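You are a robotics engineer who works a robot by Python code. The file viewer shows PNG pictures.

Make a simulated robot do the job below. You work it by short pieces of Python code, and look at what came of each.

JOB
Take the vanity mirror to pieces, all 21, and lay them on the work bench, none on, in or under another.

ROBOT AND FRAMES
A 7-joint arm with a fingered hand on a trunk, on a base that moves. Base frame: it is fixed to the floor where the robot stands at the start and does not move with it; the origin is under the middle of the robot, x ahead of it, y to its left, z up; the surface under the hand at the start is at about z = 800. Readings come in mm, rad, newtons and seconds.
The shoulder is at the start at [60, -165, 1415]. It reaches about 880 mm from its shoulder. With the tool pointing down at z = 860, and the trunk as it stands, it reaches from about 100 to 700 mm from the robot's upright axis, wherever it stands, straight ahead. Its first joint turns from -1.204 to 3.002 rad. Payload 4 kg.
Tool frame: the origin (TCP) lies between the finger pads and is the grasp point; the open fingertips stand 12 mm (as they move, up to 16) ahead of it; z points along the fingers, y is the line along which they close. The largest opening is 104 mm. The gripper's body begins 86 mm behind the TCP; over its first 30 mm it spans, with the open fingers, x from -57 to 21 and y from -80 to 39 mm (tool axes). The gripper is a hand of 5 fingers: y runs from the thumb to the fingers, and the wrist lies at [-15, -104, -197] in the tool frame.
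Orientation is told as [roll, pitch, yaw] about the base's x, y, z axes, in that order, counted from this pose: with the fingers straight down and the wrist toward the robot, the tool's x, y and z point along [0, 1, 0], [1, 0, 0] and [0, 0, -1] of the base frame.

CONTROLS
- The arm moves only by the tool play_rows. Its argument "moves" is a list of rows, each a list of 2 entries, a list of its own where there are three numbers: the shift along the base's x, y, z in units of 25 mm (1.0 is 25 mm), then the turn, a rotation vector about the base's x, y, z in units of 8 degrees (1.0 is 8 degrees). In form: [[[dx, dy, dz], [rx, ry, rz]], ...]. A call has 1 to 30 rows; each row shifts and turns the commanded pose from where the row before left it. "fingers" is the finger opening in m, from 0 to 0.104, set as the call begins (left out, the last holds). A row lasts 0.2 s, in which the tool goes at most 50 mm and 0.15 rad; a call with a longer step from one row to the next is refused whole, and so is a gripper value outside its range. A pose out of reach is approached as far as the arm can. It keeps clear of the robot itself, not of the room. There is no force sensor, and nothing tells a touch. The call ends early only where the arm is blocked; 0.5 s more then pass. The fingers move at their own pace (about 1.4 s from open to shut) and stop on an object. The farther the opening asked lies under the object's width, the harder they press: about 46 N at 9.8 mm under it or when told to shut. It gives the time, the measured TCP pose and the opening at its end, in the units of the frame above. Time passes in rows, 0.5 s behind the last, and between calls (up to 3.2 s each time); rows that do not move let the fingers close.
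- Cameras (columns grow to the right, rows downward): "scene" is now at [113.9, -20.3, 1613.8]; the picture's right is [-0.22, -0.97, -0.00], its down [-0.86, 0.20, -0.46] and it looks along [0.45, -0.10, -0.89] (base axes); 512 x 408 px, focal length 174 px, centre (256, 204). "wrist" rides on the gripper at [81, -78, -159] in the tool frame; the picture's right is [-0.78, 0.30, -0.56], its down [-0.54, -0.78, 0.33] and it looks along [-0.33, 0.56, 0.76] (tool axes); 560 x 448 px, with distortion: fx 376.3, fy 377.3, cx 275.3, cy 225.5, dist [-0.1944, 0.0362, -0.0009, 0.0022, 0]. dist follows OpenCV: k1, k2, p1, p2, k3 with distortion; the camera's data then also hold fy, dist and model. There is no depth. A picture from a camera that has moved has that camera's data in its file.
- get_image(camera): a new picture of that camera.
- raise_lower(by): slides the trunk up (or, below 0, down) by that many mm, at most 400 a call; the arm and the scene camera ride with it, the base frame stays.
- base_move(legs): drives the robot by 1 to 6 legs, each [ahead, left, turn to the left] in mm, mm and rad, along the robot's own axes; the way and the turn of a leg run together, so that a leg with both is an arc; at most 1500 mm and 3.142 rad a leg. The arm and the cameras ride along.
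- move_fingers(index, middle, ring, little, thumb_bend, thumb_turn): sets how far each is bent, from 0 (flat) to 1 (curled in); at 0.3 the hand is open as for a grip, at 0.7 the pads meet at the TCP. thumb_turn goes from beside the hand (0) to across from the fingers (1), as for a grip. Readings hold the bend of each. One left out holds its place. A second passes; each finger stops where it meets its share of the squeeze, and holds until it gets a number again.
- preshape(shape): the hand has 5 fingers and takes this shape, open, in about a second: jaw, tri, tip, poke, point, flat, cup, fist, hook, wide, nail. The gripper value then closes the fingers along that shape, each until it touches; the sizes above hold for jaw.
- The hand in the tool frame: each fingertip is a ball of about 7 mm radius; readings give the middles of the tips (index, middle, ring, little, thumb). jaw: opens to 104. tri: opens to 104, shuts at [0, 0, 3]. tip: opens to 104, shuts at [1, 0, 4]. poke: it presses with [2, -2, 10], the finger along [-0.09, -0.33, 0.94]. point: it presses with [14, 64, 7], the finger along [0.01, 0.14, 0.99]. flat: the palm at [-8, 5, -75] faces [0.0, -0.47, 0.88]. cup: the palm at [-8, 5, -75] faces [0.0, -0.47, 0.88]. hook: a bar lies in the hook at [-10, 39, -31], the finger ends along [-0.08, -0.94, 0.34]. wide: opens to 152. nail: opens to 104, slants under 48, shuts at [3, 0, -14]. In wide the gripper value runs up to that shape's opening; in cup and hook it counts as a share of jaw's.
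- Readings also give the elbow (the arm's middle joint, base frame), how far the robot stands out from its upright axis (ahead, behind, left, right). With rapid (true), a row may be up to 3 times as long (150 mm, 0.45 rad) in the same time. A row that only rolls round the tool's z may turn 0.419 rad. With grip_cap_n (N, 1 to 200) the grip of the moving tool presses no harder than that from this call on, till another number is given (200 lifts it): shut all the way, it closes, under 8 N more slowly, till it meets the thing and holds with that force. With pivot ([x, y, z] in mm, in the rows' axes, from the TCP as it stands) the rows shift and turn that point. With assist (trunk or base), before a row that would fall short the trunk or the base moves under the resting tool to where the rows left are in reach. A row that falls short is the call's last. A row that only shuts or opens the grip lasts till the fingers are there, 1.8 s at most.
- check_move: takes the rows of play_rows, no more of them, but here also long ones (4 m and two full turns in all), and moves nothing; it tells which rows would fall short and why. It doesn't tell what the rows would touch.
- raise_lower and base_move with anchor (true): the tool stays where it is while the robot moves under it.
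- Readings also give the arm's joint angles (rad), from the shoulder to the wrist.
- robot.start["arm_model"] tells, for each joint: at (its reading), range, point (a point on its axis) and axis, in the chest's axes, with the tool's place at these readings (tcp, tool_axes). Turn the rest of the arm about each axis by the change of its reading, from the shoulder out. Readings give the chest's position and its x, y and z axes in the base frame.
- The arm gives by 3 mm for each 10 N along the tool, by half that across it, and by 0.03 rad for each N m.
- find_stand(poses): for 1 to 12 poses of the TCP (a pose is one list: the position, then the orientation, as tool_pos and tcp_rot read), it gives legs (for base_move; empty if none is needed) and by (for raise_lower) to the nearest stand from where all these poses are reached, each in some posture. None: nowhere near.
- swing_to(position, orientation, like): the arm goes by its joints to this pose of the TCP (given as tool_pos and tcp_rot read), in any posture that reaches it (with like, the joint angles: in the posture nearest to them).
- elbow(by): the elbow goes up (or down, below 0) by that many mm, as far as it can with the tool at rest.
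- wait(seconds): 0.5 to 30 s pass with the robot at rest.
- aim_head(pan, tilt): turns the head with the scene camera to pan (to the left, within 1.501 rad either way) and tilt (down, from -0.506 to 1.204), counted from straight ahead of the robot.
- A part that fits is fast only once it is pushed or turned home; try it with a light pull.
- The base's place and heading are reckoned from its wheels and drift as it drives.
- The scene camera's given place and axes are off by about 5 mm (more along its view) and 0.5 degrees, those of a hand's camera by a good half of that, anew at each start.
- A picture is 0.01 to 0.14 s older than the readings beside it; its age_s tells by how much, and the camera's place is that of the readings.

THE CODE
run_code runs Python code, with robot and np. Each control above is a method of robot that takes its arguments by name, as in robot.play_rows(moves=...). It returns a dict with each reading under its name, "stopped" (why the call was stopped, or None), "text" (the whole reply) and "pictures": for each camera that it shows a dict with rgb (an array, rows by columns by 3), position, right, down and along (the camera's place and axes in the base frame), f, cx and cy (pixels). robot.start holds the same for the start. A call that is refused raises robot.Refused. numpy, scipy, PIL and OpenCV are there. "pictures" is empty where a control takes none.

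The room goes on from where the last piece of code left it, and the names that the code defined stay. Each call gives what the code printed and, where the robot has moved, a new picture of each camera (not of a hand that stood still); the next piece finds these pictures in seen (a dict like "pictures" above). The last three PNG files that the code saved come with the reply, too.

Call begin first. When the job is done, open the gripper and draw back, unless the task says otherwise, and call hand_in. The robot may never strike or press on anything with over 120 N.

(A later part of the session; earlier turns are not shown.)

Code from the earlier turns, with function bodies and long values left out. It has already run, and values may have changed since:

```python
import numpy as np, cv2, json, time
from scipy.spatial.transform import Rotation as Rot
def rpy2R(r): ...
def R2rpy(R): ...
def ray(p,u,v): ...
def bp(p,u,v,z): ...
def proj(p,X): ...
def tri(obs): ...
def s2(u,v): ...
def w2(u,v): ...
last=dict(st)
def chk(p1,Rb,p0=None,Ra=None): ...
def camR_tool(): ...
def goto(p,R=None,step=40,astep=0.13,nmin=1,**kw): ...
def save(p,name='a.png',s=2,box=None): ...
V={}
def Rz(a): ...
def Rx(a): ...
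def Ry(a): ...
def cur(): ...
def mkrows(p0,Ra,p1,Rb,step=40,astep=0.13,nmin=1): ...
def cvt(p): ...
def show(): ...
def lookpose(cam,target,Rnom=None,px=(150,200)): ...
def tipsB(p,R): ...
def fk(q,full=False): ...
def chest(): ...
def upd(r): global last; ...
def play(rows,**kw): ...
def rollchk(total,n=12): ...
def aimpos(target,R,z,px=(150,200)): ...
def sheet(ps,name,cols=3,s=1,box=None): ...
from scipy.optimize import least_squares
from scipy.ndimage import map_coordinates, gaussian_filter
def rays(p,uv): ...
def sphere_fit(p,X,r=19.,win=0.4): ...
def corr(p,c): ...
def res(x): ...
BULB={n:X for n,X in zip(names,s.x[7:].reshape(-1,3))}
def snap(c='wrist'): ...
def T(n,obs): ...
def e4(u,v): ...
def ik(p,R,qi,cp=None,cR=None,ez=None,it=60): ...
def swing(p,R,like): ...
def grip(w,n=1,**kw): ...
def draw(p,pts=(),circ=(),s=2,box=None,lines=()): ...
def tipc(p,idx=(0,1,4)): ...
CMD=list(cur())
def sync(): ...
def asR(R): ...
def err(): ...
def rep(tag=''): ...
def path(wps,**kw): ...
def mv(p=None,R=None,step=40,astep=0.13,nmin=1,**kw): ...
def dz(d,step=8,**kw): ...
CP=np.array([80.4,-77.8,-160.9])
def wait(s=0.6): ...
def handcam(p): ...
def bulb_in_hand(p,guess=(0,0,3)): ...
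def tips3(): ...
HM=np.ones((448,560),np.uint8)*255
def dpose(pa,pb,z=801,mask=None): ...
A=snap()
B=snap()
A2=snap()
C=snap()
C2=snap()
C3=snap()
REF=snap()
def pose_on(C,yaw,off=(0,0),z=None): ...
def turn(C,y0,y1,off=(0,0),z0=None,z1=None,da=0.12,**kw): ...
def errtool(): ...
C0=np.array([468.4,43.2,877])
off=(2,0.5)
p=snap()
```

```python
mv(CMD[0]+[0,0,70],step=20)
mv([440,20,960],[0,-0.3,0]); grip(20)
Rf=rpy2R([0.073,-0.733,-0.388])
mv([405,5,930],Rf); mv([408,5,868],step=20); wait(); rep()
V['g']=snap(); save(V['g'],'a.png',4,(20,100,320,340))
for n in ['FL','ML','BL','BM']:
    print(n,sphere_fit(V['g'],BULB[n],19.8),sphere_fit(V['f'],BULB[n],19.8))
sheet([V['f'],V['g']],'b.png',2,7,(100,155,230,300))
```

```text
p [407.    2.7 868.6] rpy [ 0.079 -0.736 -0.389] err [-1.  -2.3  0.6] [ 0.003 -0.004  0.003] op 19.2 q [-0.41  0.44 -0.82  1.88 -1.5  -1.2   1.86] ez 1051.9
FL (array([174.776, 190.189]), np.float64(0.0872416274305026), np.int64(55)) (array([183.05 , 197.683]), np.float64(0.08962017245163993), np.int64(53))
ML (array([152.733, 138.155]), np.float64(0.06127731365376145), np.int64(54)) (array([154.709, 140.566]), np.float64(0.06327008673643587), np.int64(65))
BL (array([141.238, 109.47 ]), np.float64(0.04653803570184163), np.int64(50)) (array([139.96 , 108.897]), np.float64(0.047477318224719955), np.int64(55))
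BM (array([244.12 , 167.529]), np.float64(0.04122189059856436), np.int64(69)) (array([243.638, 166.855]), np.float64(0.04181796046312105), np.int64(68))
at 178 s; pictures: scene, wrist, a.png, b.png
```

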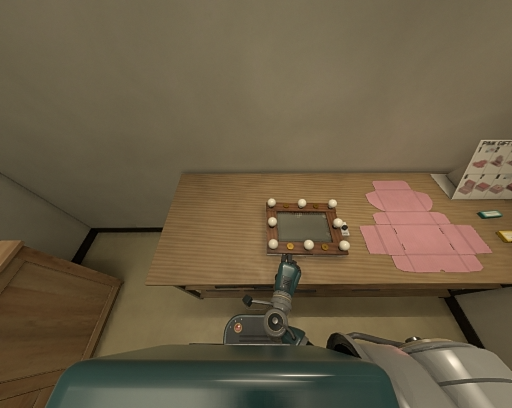

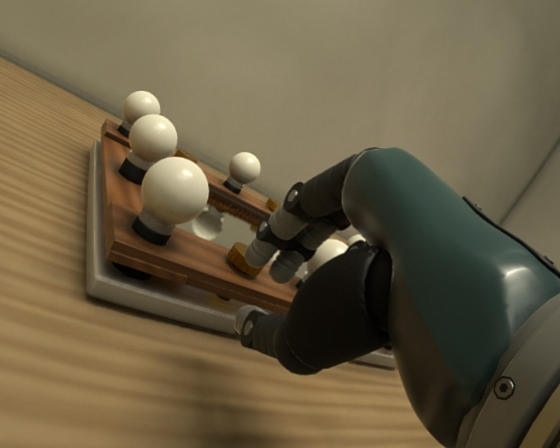

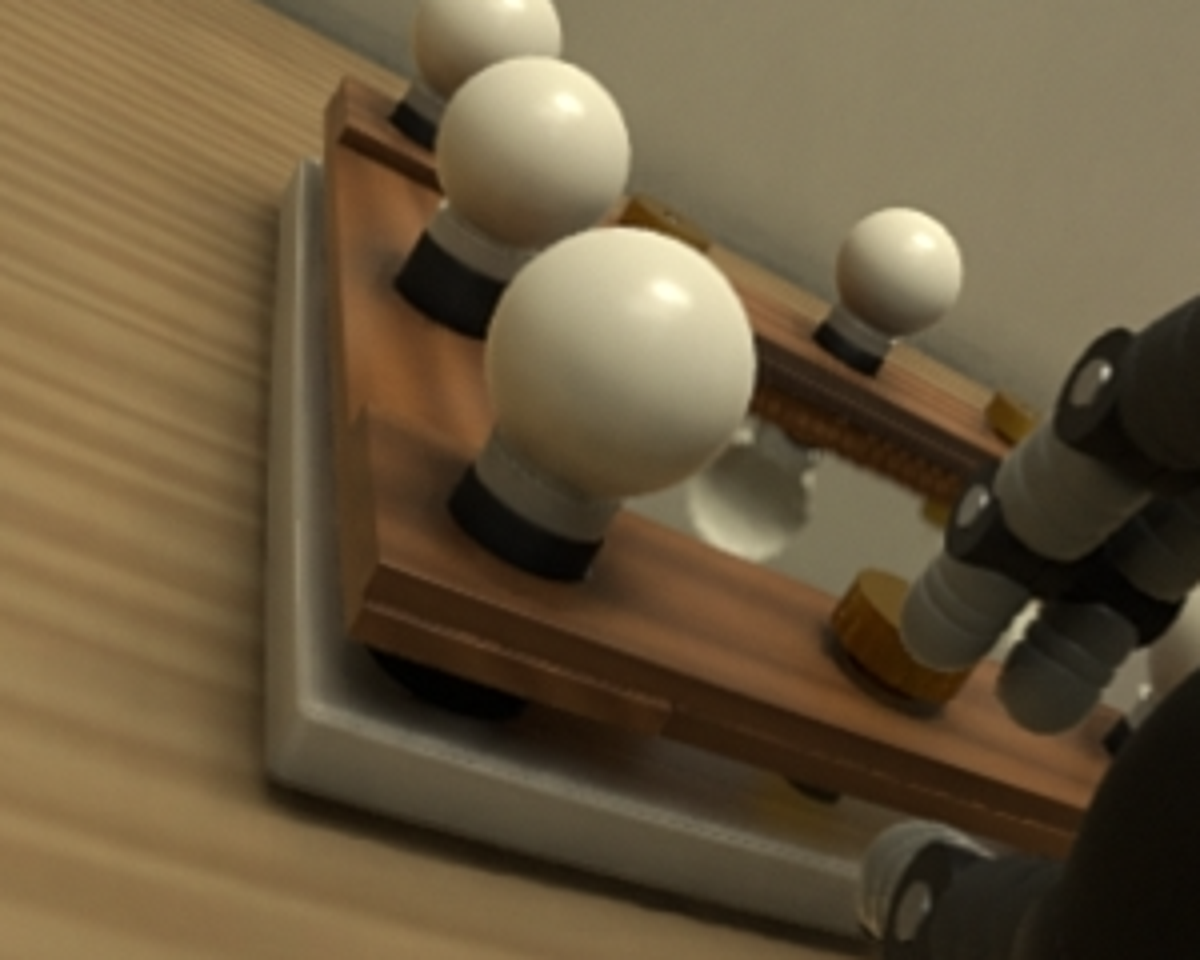

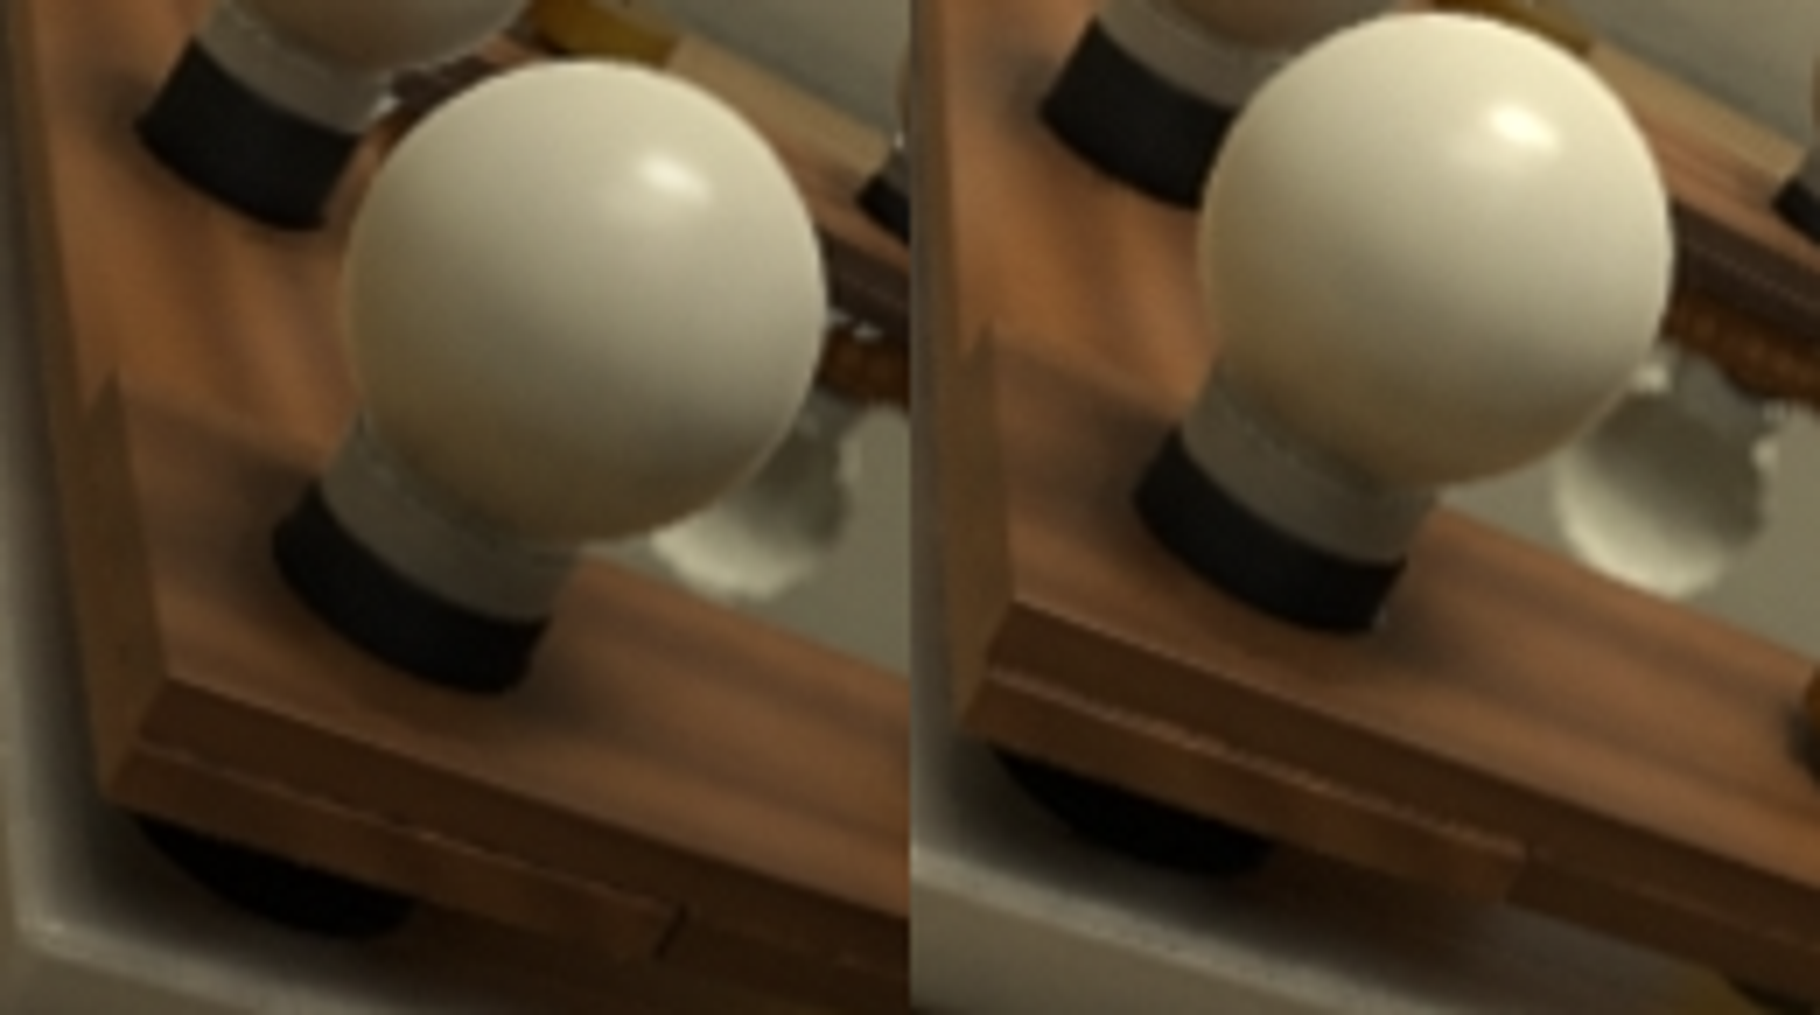

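```python
MB=dict(FL=(-105,145),ML=(0,145),BL=(105,145),FM=(-105,0),BM=(105,0),FR=(-105,-145),MR=(0,-145),BR=(105,-145))
MN=dict(FL=(-105,72.5),FR=(-105,-72.5),BL=(105,72.5),BR=(105,-72.5))
MP=np.array([574.5,-101.5,0.0])
def M(x,y,z=877.,mp=None):
    mp=MP if mp is None else mp
    c,s=np.cos(mp[2]),np.sin(mp[2]); return np.array([mp[0]+c*x-s*y,mp[1]+s*x+c*y,z])
present=set(MB)
def locate(ps,verbose=True):
    global MP
    for rep_ in range(2):
        O=[]
        for p in ps:
            for n in present:
                X=M(*MB[n]); uv=proj(p,X)[0]
                if not(5<uv[0]<555 and 5<uv[1]<443) or (X-p['position'])@p['along']<50: continue
                o=sphere_fit(p,X,19.8,win=0.55 if rep_==0 else 0.3)
                if o and o[2]>=42 and abs(np.sin(o[1])*np.linalg.norm(X-p['position'])-19.8)<1: O.append((p,n,o[0]))
        f=lambda x:np.concatenate([proj(p,M(*MB[n],877,x*[1,1,.01]))[0]-uv for p,n,uv in O])
        s=least_squares(f,MP/[1,1,.01],loss='soft_l1'); MP=s.x*[1,1,.01]
    if verbose: print('MP',MP.round(4),'n',len(O),'rms',np.sqrt(np.mean(s.fun**2)).round(2))
mv([405,5,950],step=25)
PS=[]
for yaw in [-0.5,0.2,0.9]:
    R=rpy2R([0,0,yaw]); p=aimpos([570,-70,870],R,990,(150,210))
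    mv(p,R); wait(); PS.append(snap()); locate([PS[-1]])
locate(PS); rep()
save(draw(PS[-1],pts=[M(*v,858) for v in MN.values()],circ=[(M(*v),19.8) for v in MB.values()]),'a.png',1)
```

```text
MP [ 582.349 -103.955   -0.021] n 4 rms 0.27
MP [ 582.433 -102.923   -0.023] n 4 rms 0.3
MP [ 579.125 -102.259   -0.022] n 6 rms 0.89
MP [ 581.308 -103.063   -0.022] n 14 rms 1.52
 p [ 578.1 -161.4  988.3] rpy [ 0.003 -0.003  0.898] err [-0.4  0.5 -1.7] [ 0.004  0.    -0.002] op 19.2 q [ 0.3   0.91 -0.26  1.7   1.34 -1.21 -0.67] ez 1147.9
at 186 s; pictures: scene, wrist, a.png
```

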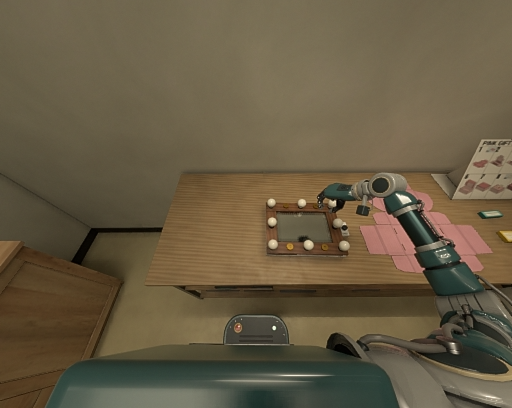

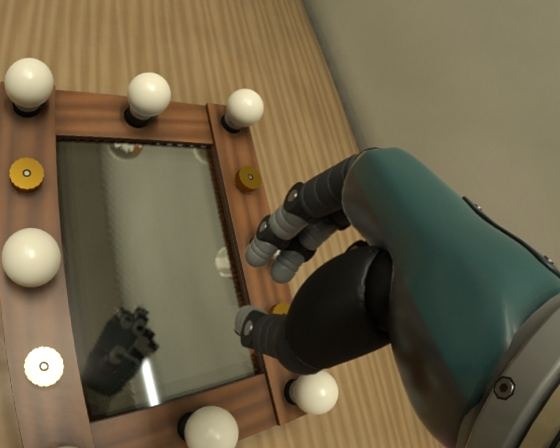

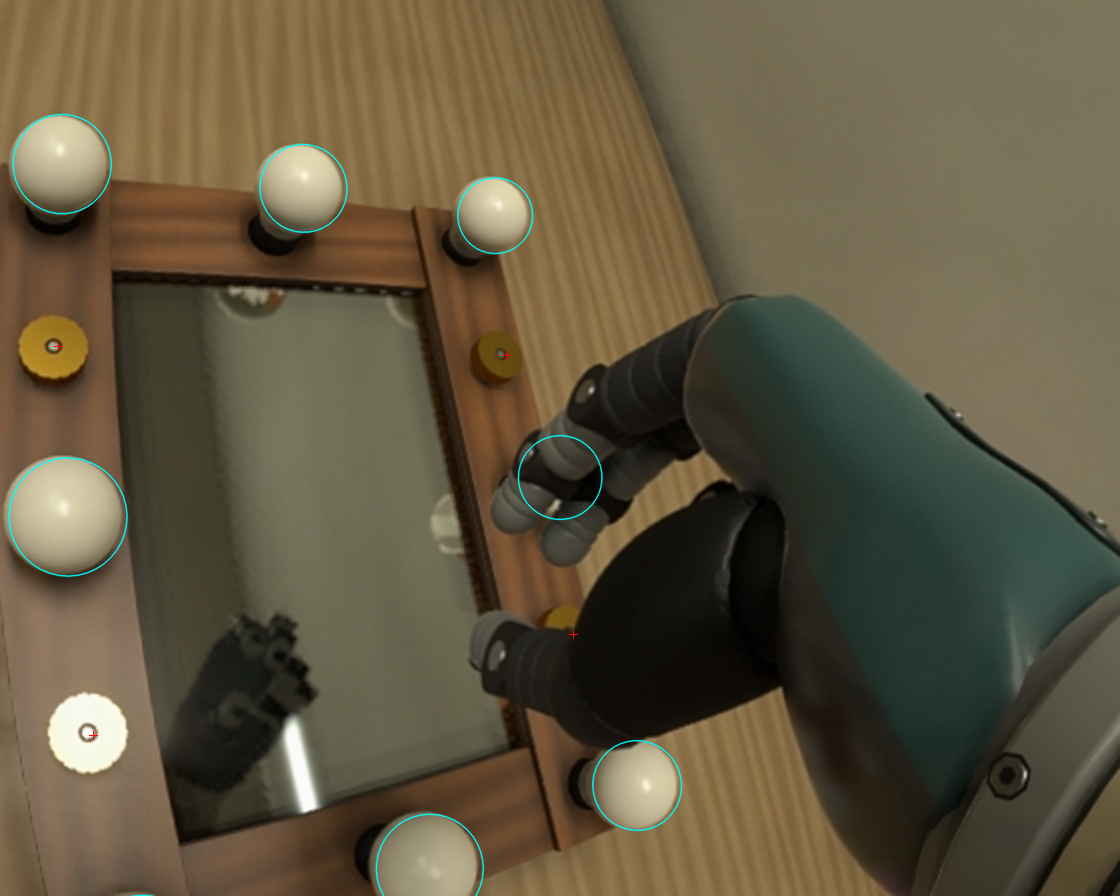

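```python
def center_on_bulb(n,yaw,z=879.5,op=62,off=(0,0)):
    C=M(*MB[n]); 
    mv(*pose_on(C,yaw,off,max(CMD[0][2],935)),fingers=op/1000)
    mv(*pose_on(C,yaw,off,915),step=25); wait()
    p=snap(); h=handcam(p); g=CMD[1].T@(C-CMD[0]); o=sphere_fit(h,g,19.8)
    d=ray(h,*o[0]); X=CP+d*(g[2]-CP[2])/d[2]
    C1=CMD[0]+CMD[1]@X; print('shift',(C1-C).round(1),o[2])
    mv(*pose_on(C1,yaw,off,z),step=12); wait()
    return C1
C0=center_on_bulb('FL',0.0)
REF=snap(); print(bulb_in_hand(REF)); rep()
grip(0,n=2,grip_cap_n=25); wait(); print(errtool(),tips3())
P=[snap()]
for k in range(4):
    dz(2); wait(); p=snap(); P.append(p); e=err()[0]; print(k,e.round(1),tips3(),last['opening'],dpose(REF,p))
    if e[2]>-1.0 and k>0: break
sheet(P,'a.png',3,2.5,(140,220,330,390))
```

```text
shift [1.1 1.3 0. ] 72
(array([ 0.1, -0.9,  3.7]), np.int64(47), array([260.9, 295.4]))
 p [478.9  45.8 879.6] rpy [ 0.    -0.004 -0.   ] err [-1.7  0.3  0.1] [-0.    -0.004 -0.   ] op 62.3 q [-0.03  0.42 -0.64  2.07 -0.12 -1.3   0.77] ez 1030.7
(array([ 0.5, -1.7, -0. ]), np.float64(1.0)) [[9.4, 20.1, 3.7], [-9.7, 21.5, 3.3], [-0.3, -26.0, 3.1]]
0 [-1.7 -0.4 -1.5] [[9.4, 20.1, 3.7], [-7.5, 21.8, 3.9], [0.1, -24.9, 2.8]] 26.9 (array([-0.26,  0.18,  0.73]), array([-1.1,  1.1, -0.9]))
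1 [-0.4  0.1  0.6] [[9.4, 18.7, 4.0], [-8.6, 21.2, 4.4], [-0.6, -26.0, 2.8]] 28.4 (array([0.47, 0.76, 4.73]), array([-2.9,  0.6, -0.2]))
at 196 s; pictures: scene, wrist, a.png
```

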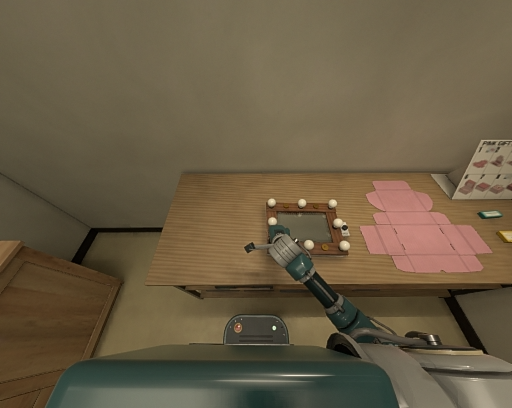

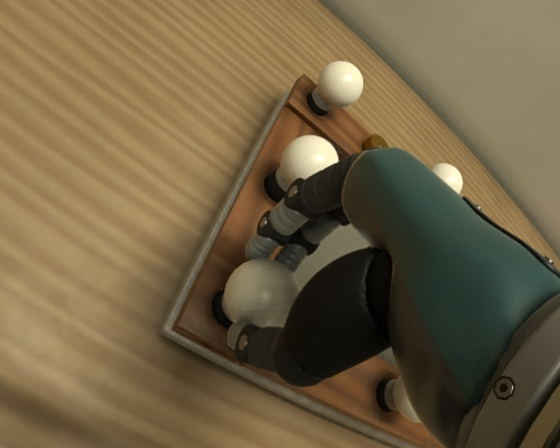

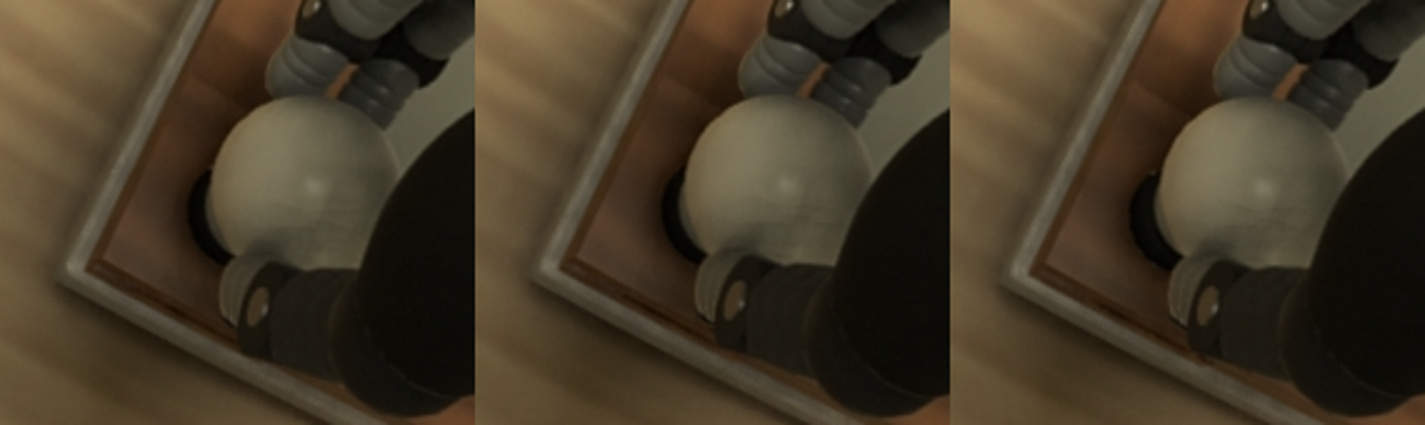

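```python
P=[]
for d in [5,8,12,25]:
    dz(d,step=4); wait(); rep(); P.append(snap())
sheet(P,'a.png',4,2.5,(130,220,310,390))
S=snap('scene'); save(S,'b.png',8,(240,190,360,270))
```

```text
p [480.1  46.1 887.7] rpy [-0.001 -0.003  0.   ] err [-0.5  0.5 -0.8] [-0.001 -0.003 -0.   ] op 28.4 q [-0.01  0.43 -0.64  2.09 -0.11 -1.33  0.77] ez 1029.2
 p [479.8  45.3 897.3] rpy [-0.001 -0.003  0.   ] err [-0.9 -0.3  0.8] [-0.001 -0.003 -0.   ] op 28.4 q [-0.01  0.43 -0.64  2.12 -0.1  -1.36  0.77] ez 1031.1
 p [479.8  45.7 909.1] rpy [ 0.001 -0.003 -0.   ] err [-0.8  0.2  0.6] [ 0.001 -0.003  0.   ] op 28.4 q [ 0.    0.43 -0.63  2.14 -0.09 -1.4   0.75] ez 1028.1
 p [479.   44.4 934.6] rpy [ 0.001 -0.003 -0.   ] err [-1.6 -1.2  1.1] [ 0.001 -0.003  0.   ] op 0.0 q [ 0.03  0.42 -0.62  2.2  -0.07 -1.48  0.74] ez 1030.9
at 204 s; pictures: scene, wrist, a.png, b.png
```

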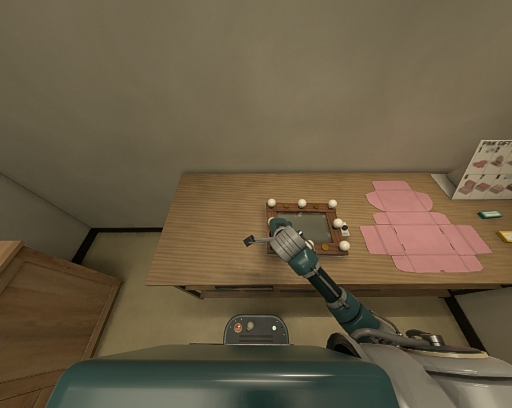

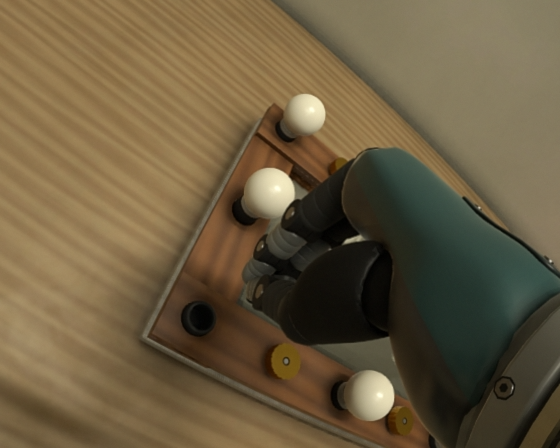

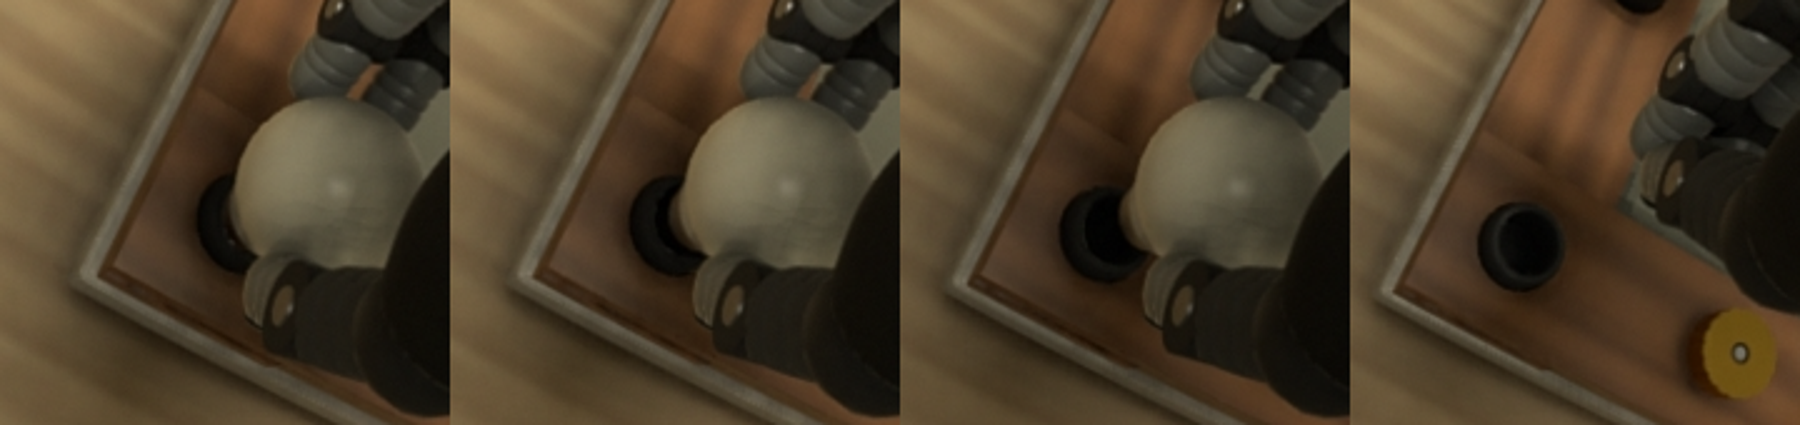

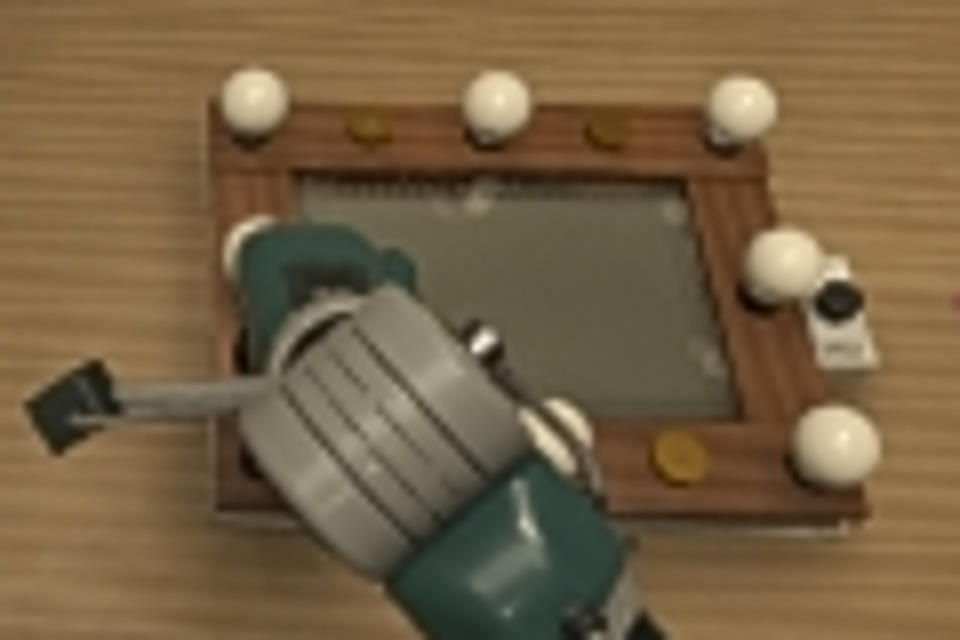

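```python
print(last['text'])
p=snap(); im=np.clip(255*(p['rgb']/255.)**0.55,0,255).astype(np.uint8)
save(im,'a.png',4,(200,150,470,400))
S=snap('scene'); save(S,'b.png',3,(60,130,512,408))
```

```text
time_s: 203.5
tool_pos: [466.4, -117.9, 934.6]
tcp_rot: [0.001, -0.003, -0.34]
opening: 0.0
shape: tri
bend: [0.7, 0.72, 1.0, 1.0, 0.7, 1.0]
fingertips: [[6.7, 6.1, 3.1], [-8.5, 1.4, 2.6], [-25.4, -7.1, -61.7], [-35.3, -8.7, -68.2], [0.1, -0.7, 1.5]]
joint angles: [0.031, 0.421, -0.62, 2.203, -0.068, -1.475, 0.735]
elbow: [86.6, -225.8, 1030.9]
trunk travel left (down, up): [-839.0, 71.0]
robot x, y, heading: [103.5, 81.3, -0.344]
stands out: [453.0, 240.0, 240.0, 370.0]
chest position: [104.7, 79.0, 1345.5]
chest axes: [[0.9425, -0.3342, -0.0011], [0.3342, 0.9425, 0.0019], [0.0004, -0.0022, 1.0]]
head pan, tilt: [-0.002, 0.949]
at 206 s; pictures: a.png, b.png
```

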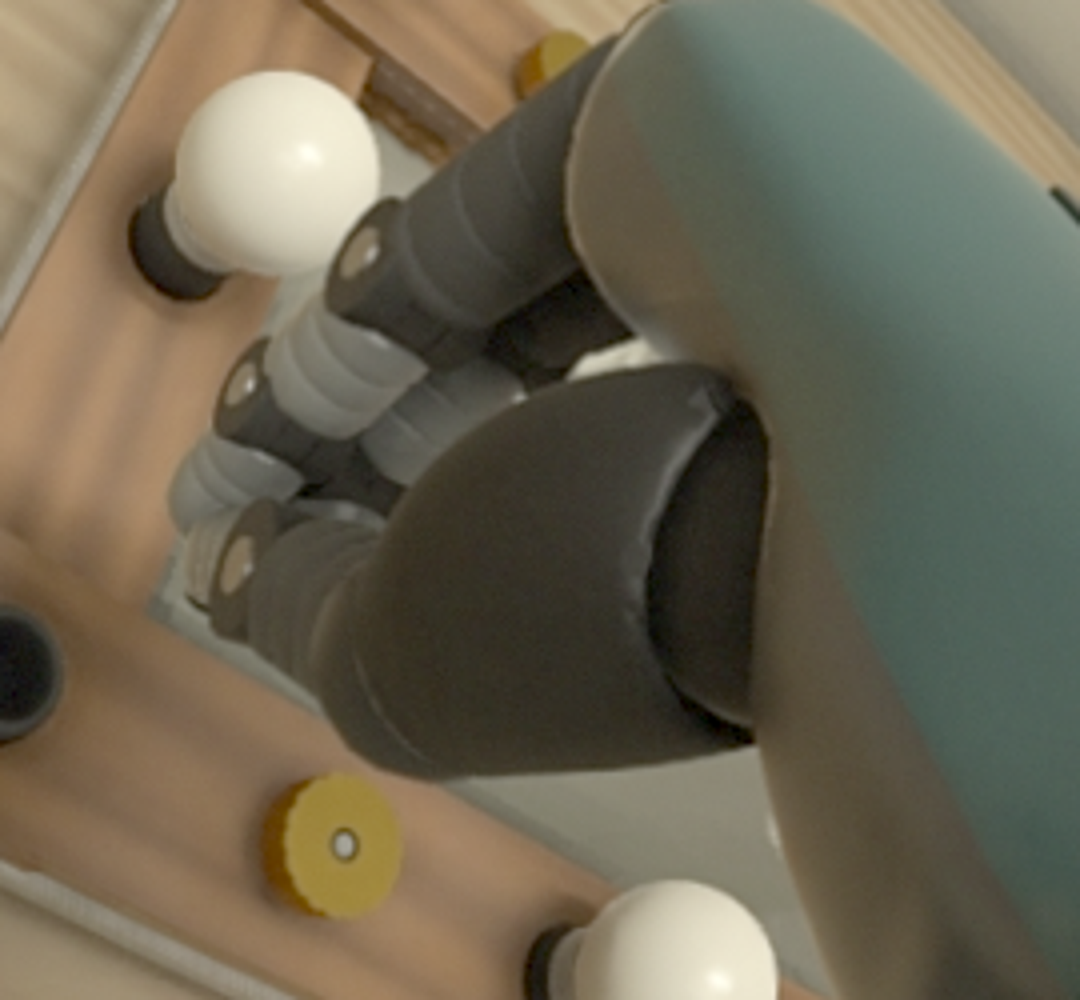

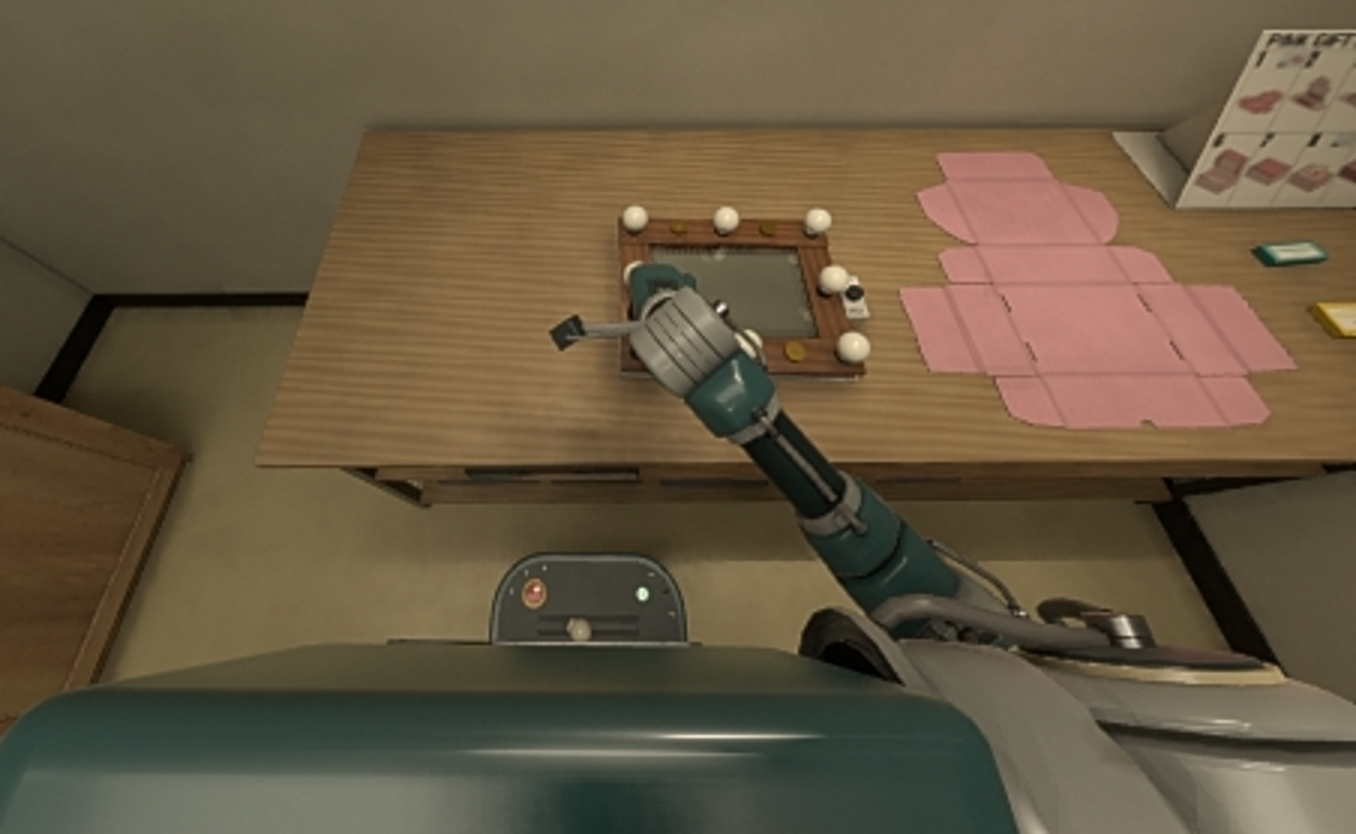

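```python
S1=snap('scene')
r=upd(robot.aim_head(pan=0,tilt=1.2))
S2=snap('scene'); wait(2); S3=snap('scene')
save(S1,'a.png',8,(200,290,310,370)); save(S3,'b.png',4,(100,200,400,380))
for uv in [(253,339),(254,327)]:
    print([bp(S,*uv,z).round(0) for z in (20,200,300,400)])
print(S3['position'])
```

```text
[array([138., 133.,  20.]), array([145., 130., 200.]), array([149., 129., 300.]), array([153., 127., 400.])]
[array([206., 126.,  20.]), array([205., 124., 200.]), array([204., 123., 300.]), array([204., 122., 400.])]
[ 179.712  109.076 1536.8  ]
at 209 s; pictures: scene, wrist, a.png, b.png
```

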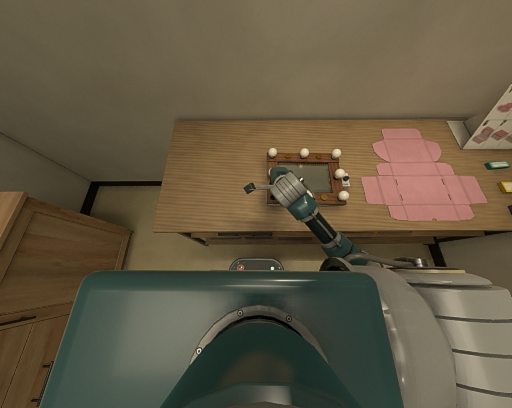

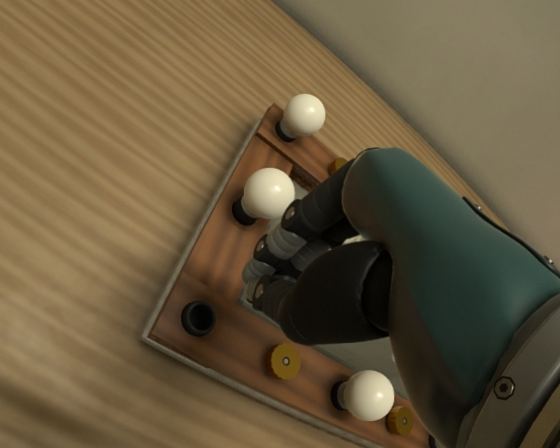

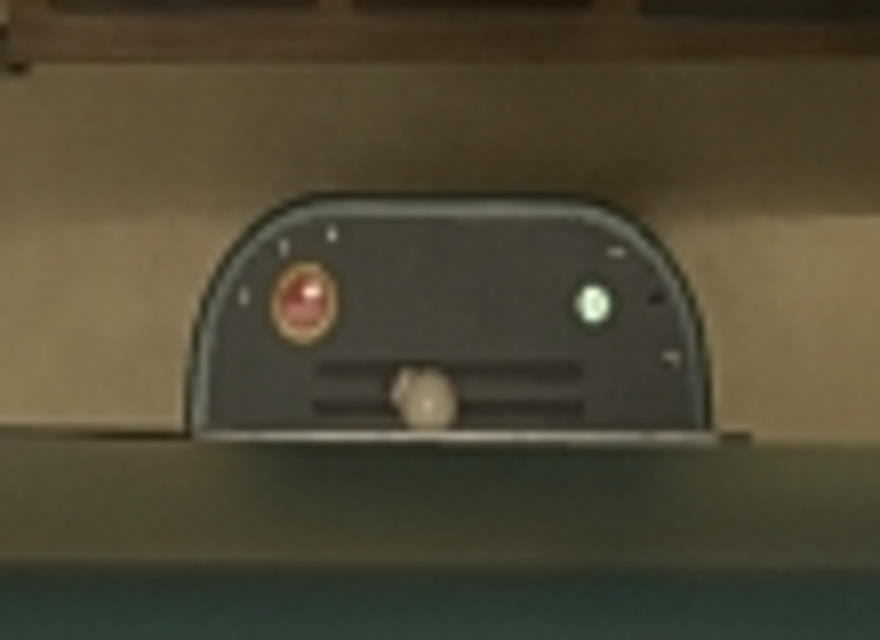

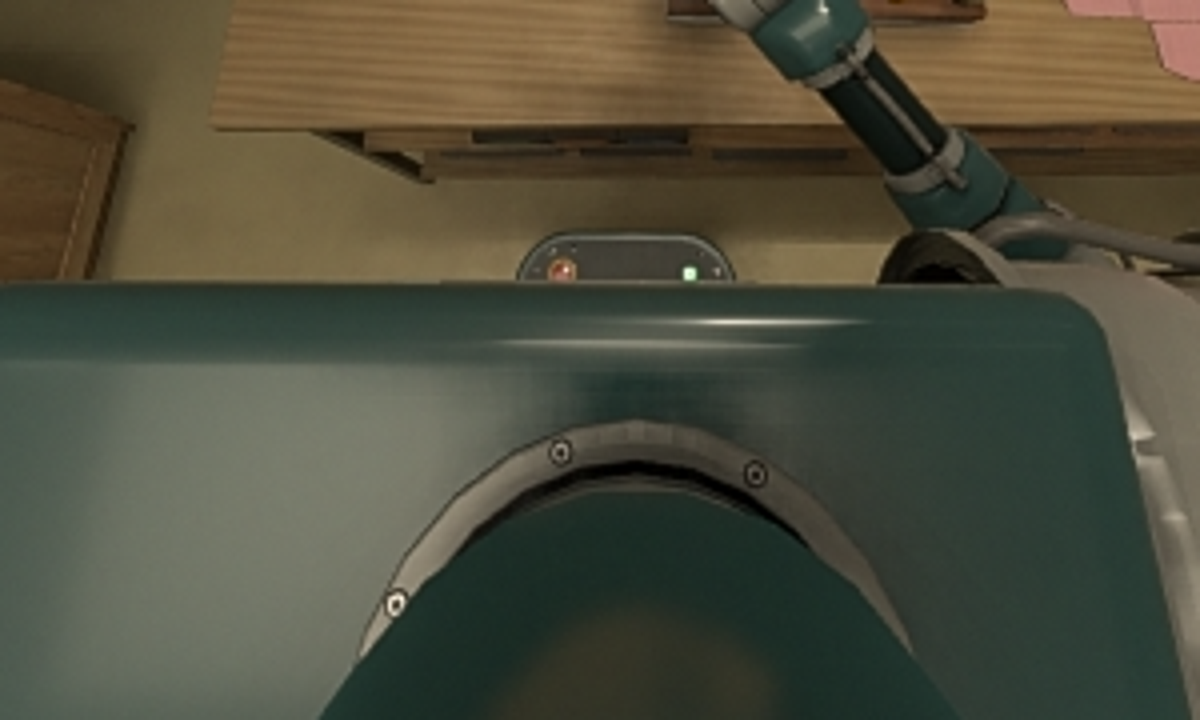

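```python
r=upd(robot.aim_head(pan=0,tilt=0.8))
mv([480,-20,1000],[0,0,0],fingers=0.06,grip_cap_n=10); rep()
ims=[snap('scene')]
for k in [-15,-40,-100]:
    r=upd(robot.base_move(legs=[[k,0,0]])); ims.append(snap('scene')); print(r['robot x, y, heading'],r['time_s'])
sheet(ims,'a.png',4,5,(215,325,300,408))
```

```text
p [ 480.2  -19.7 1001.5] rpy [-0.001 -0.005  0.001] err [0.2 0.3 1.5] [-0.001 -0.005  0.001] op 60.6 q [ 0.05  0.56 -0.41  2.38  0.18 -1.6   0.66] ez 1054.9
[91.1, 85.9, -0.344] 212.2
[50.6, 103.6, -0.337] 213.8
[-42.3, 133.7, -0.343] 215.6
at 216 s; pictures: scene, wrist, a.png
```

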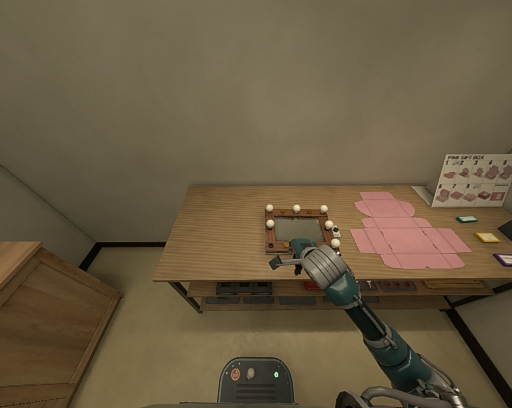

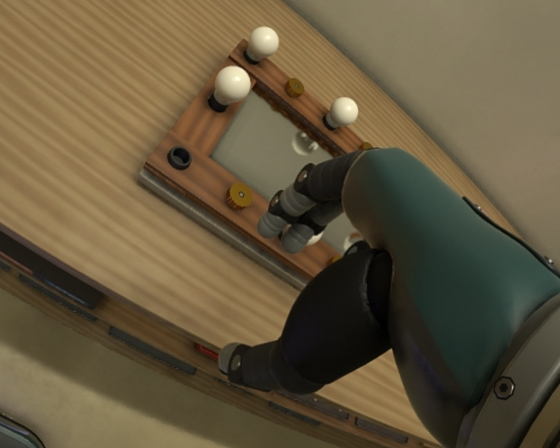

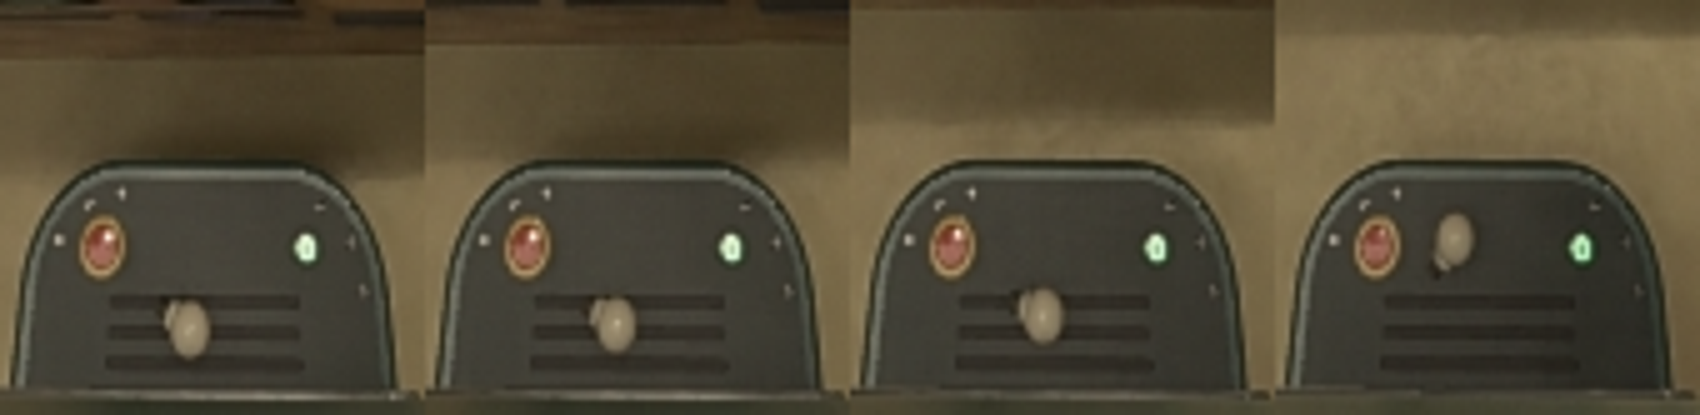

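```python
ims=[]
for k in range(6):
    r=upd(robot.base_move(legs=[[-40,0,0]])); wait(1); ims.append(snap('scene'))
print(last['text'])
sheet(ims,'a.png',6,4,(215,325,300,408))
```

```text
time_s: 230.5
tool_pos: [76.0, -50.9, 1000.4]
tcp_rot: [0.001, -0.004, -0.345]
opening: 60.8
shape: tri
bend: [0.47, 0.47, 0.95, 0.96, 0.46, 1.0]
fingertips: [[9.0, 37.6, 4.2], [-8.9, 37.1, 3.9], [-24.8, -7.3, -55.5], [-35.5, -8.1, -62.1], [0.6, -38.1, 2.7]]
joint angles: [0.052, 0.564, -0.412, 2.375, 0.18, -1.593, 0.665]
elbow: [-290.0, -140.5, 1053.3]
trunk travel left (down, up): [-840.0, 70.0]
robot x, y, heading: [-264.2, 212.9, -0.343]
stands out: [478.0, 240.0, 240.0, 417.0]
chest position: [-263.4, 209.6, 1345.0]
chest axes: [[0.9402, -0.3405, -0.0012], [0.3405, 0.9402, 0.0024], [0.0003, -0.0026, 1.0]]
head pan, tilt: [-0.002, 0.799]
at 231 s; pictures: scene, wrist
```

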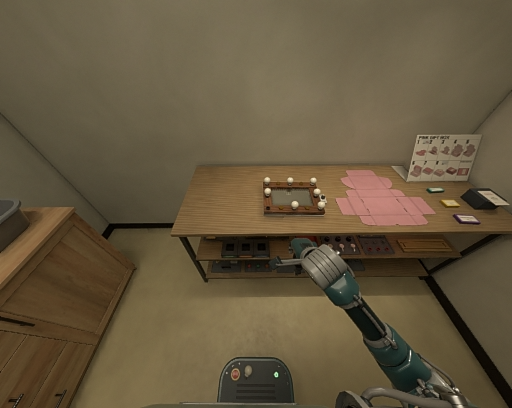

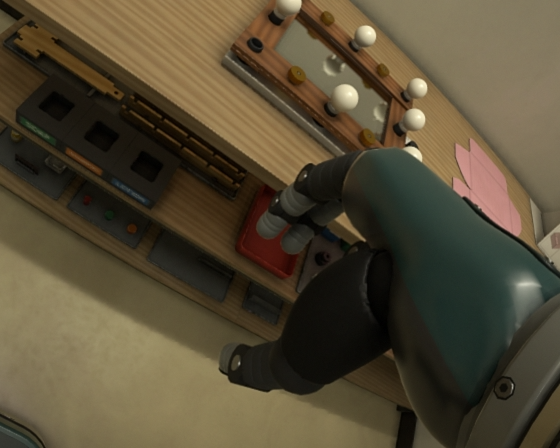

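```python
Sa=snap('scene')
r=upd(robot.raise_lower(by=-400)); wait(); Sb=snap('scene'); sync(); rep()
save(Sa,'a.png',8,(210,340,300,408)); save(Sb,'b.png',6,(190,320,320,408))
print(chest()[0])
```

```text
p [ 88.4 -21.6 601.3] rpy [ 0.001 -0.004 -0.005] err [0. 0. 0.] [0. 0. 0.] op 60.8 q [ 0.04  0.56 -0.41  2.37  0.18 -1.58  0.66] ez 659.8
[-318.299  110.582  948.2  ]
at 236 s; pictures: scene, wrist, a.png, b.png
```

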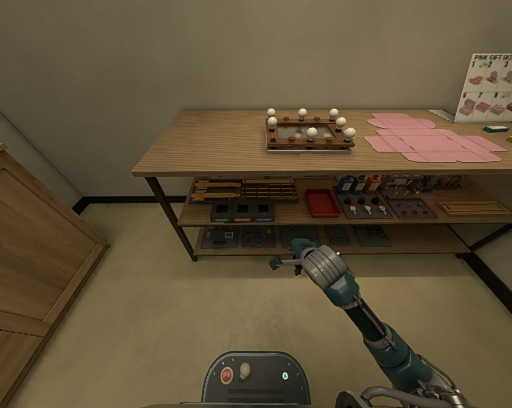

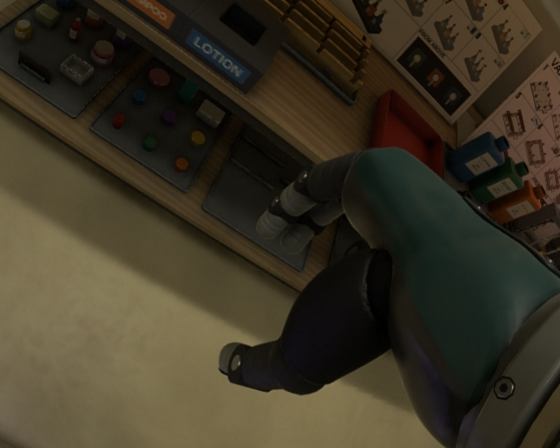

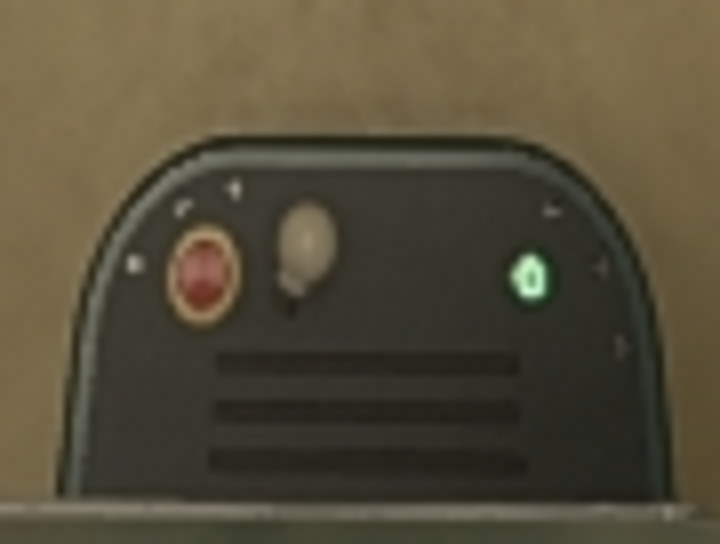

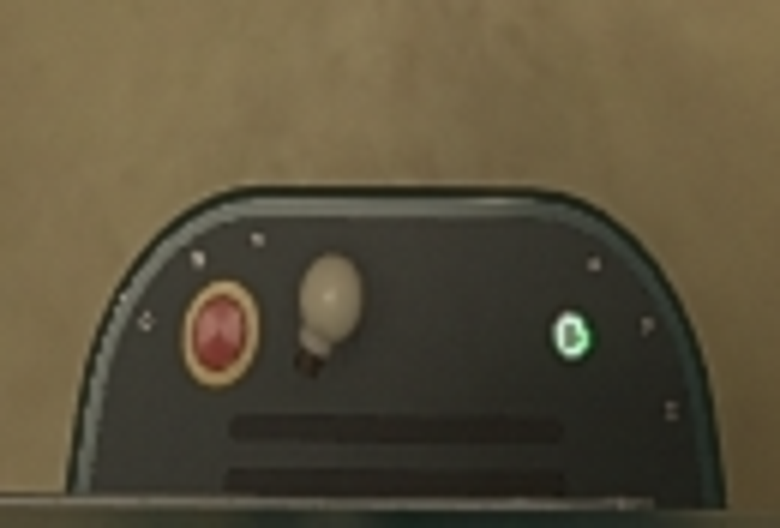

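```python
za=lambda u,v:(210+(u+.5)/8-.5,340+(v+.5)/8-.5)
zb=lambda u,v:(190+(u+.5)/6-.5,320+(v+.5)/6-.5)
Xb=T('globe',[(Sa,*za(306,241)),(Sb,*zb(331,297))])
T('red',[(Sa,*za(204,275)),(Sb,*zb(221,333))]); T('green',[(Sa,*za(529,276)),(Sb,*zb(571,336))]); T('cap',[(Sa,*za(290,306)),(Sb,*zb(308,364))])
T('vent',[(Sa,*za(216,363)),(Sb,*zb(229,429))])
print(bp(Sb,*zb(400,190),290),bp(Sb,*zb(400,190),250))
W=snap(); print(ray(W,530,110),W['position'])
mv([120,-120,620],[0,-0.35,0.0],fingers=0.01); wait(); W2=snap(); save(W2,'a.png',2); rep()
```

```text
globe [-171.1  161.1   93.6] [array([-0. ,  0.3]), array([ 0. , -0.3])]
red [-188.9  227.6  205.3] [array([0. , 0.3]), array([-0. , -0.4])]
green [-191.3    8.6  300.6] [array([-0. ,  0.4]), array([-0. , -0.6])]
cap [-202.   161.1  340.4] [array([0. , 0.1]), array([-0. , -0.1])]
vent [-229.   210.5  273.3] [array([0.1, 0.3]), array([-0.1, -0.4])]
[-125.132  109.131  290.   ] [-122.381  109.158  250.   ]
[ 0.797 -0.581 -0.167] [ 10.081  57.906 762.584]
 p [ 119.4 -118.8  617.7] rpy [ 0.001 -0.35  -0.003] err [-0.6  1.2 -2.3] [ 0.001 -0.    -0.003] op 10.4 q [-0.32  0.78 -0.07  2.36  0.14 -0.97  0.69] ez 709.2
at 239 s; pictures: scene, wrist, a.png
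```

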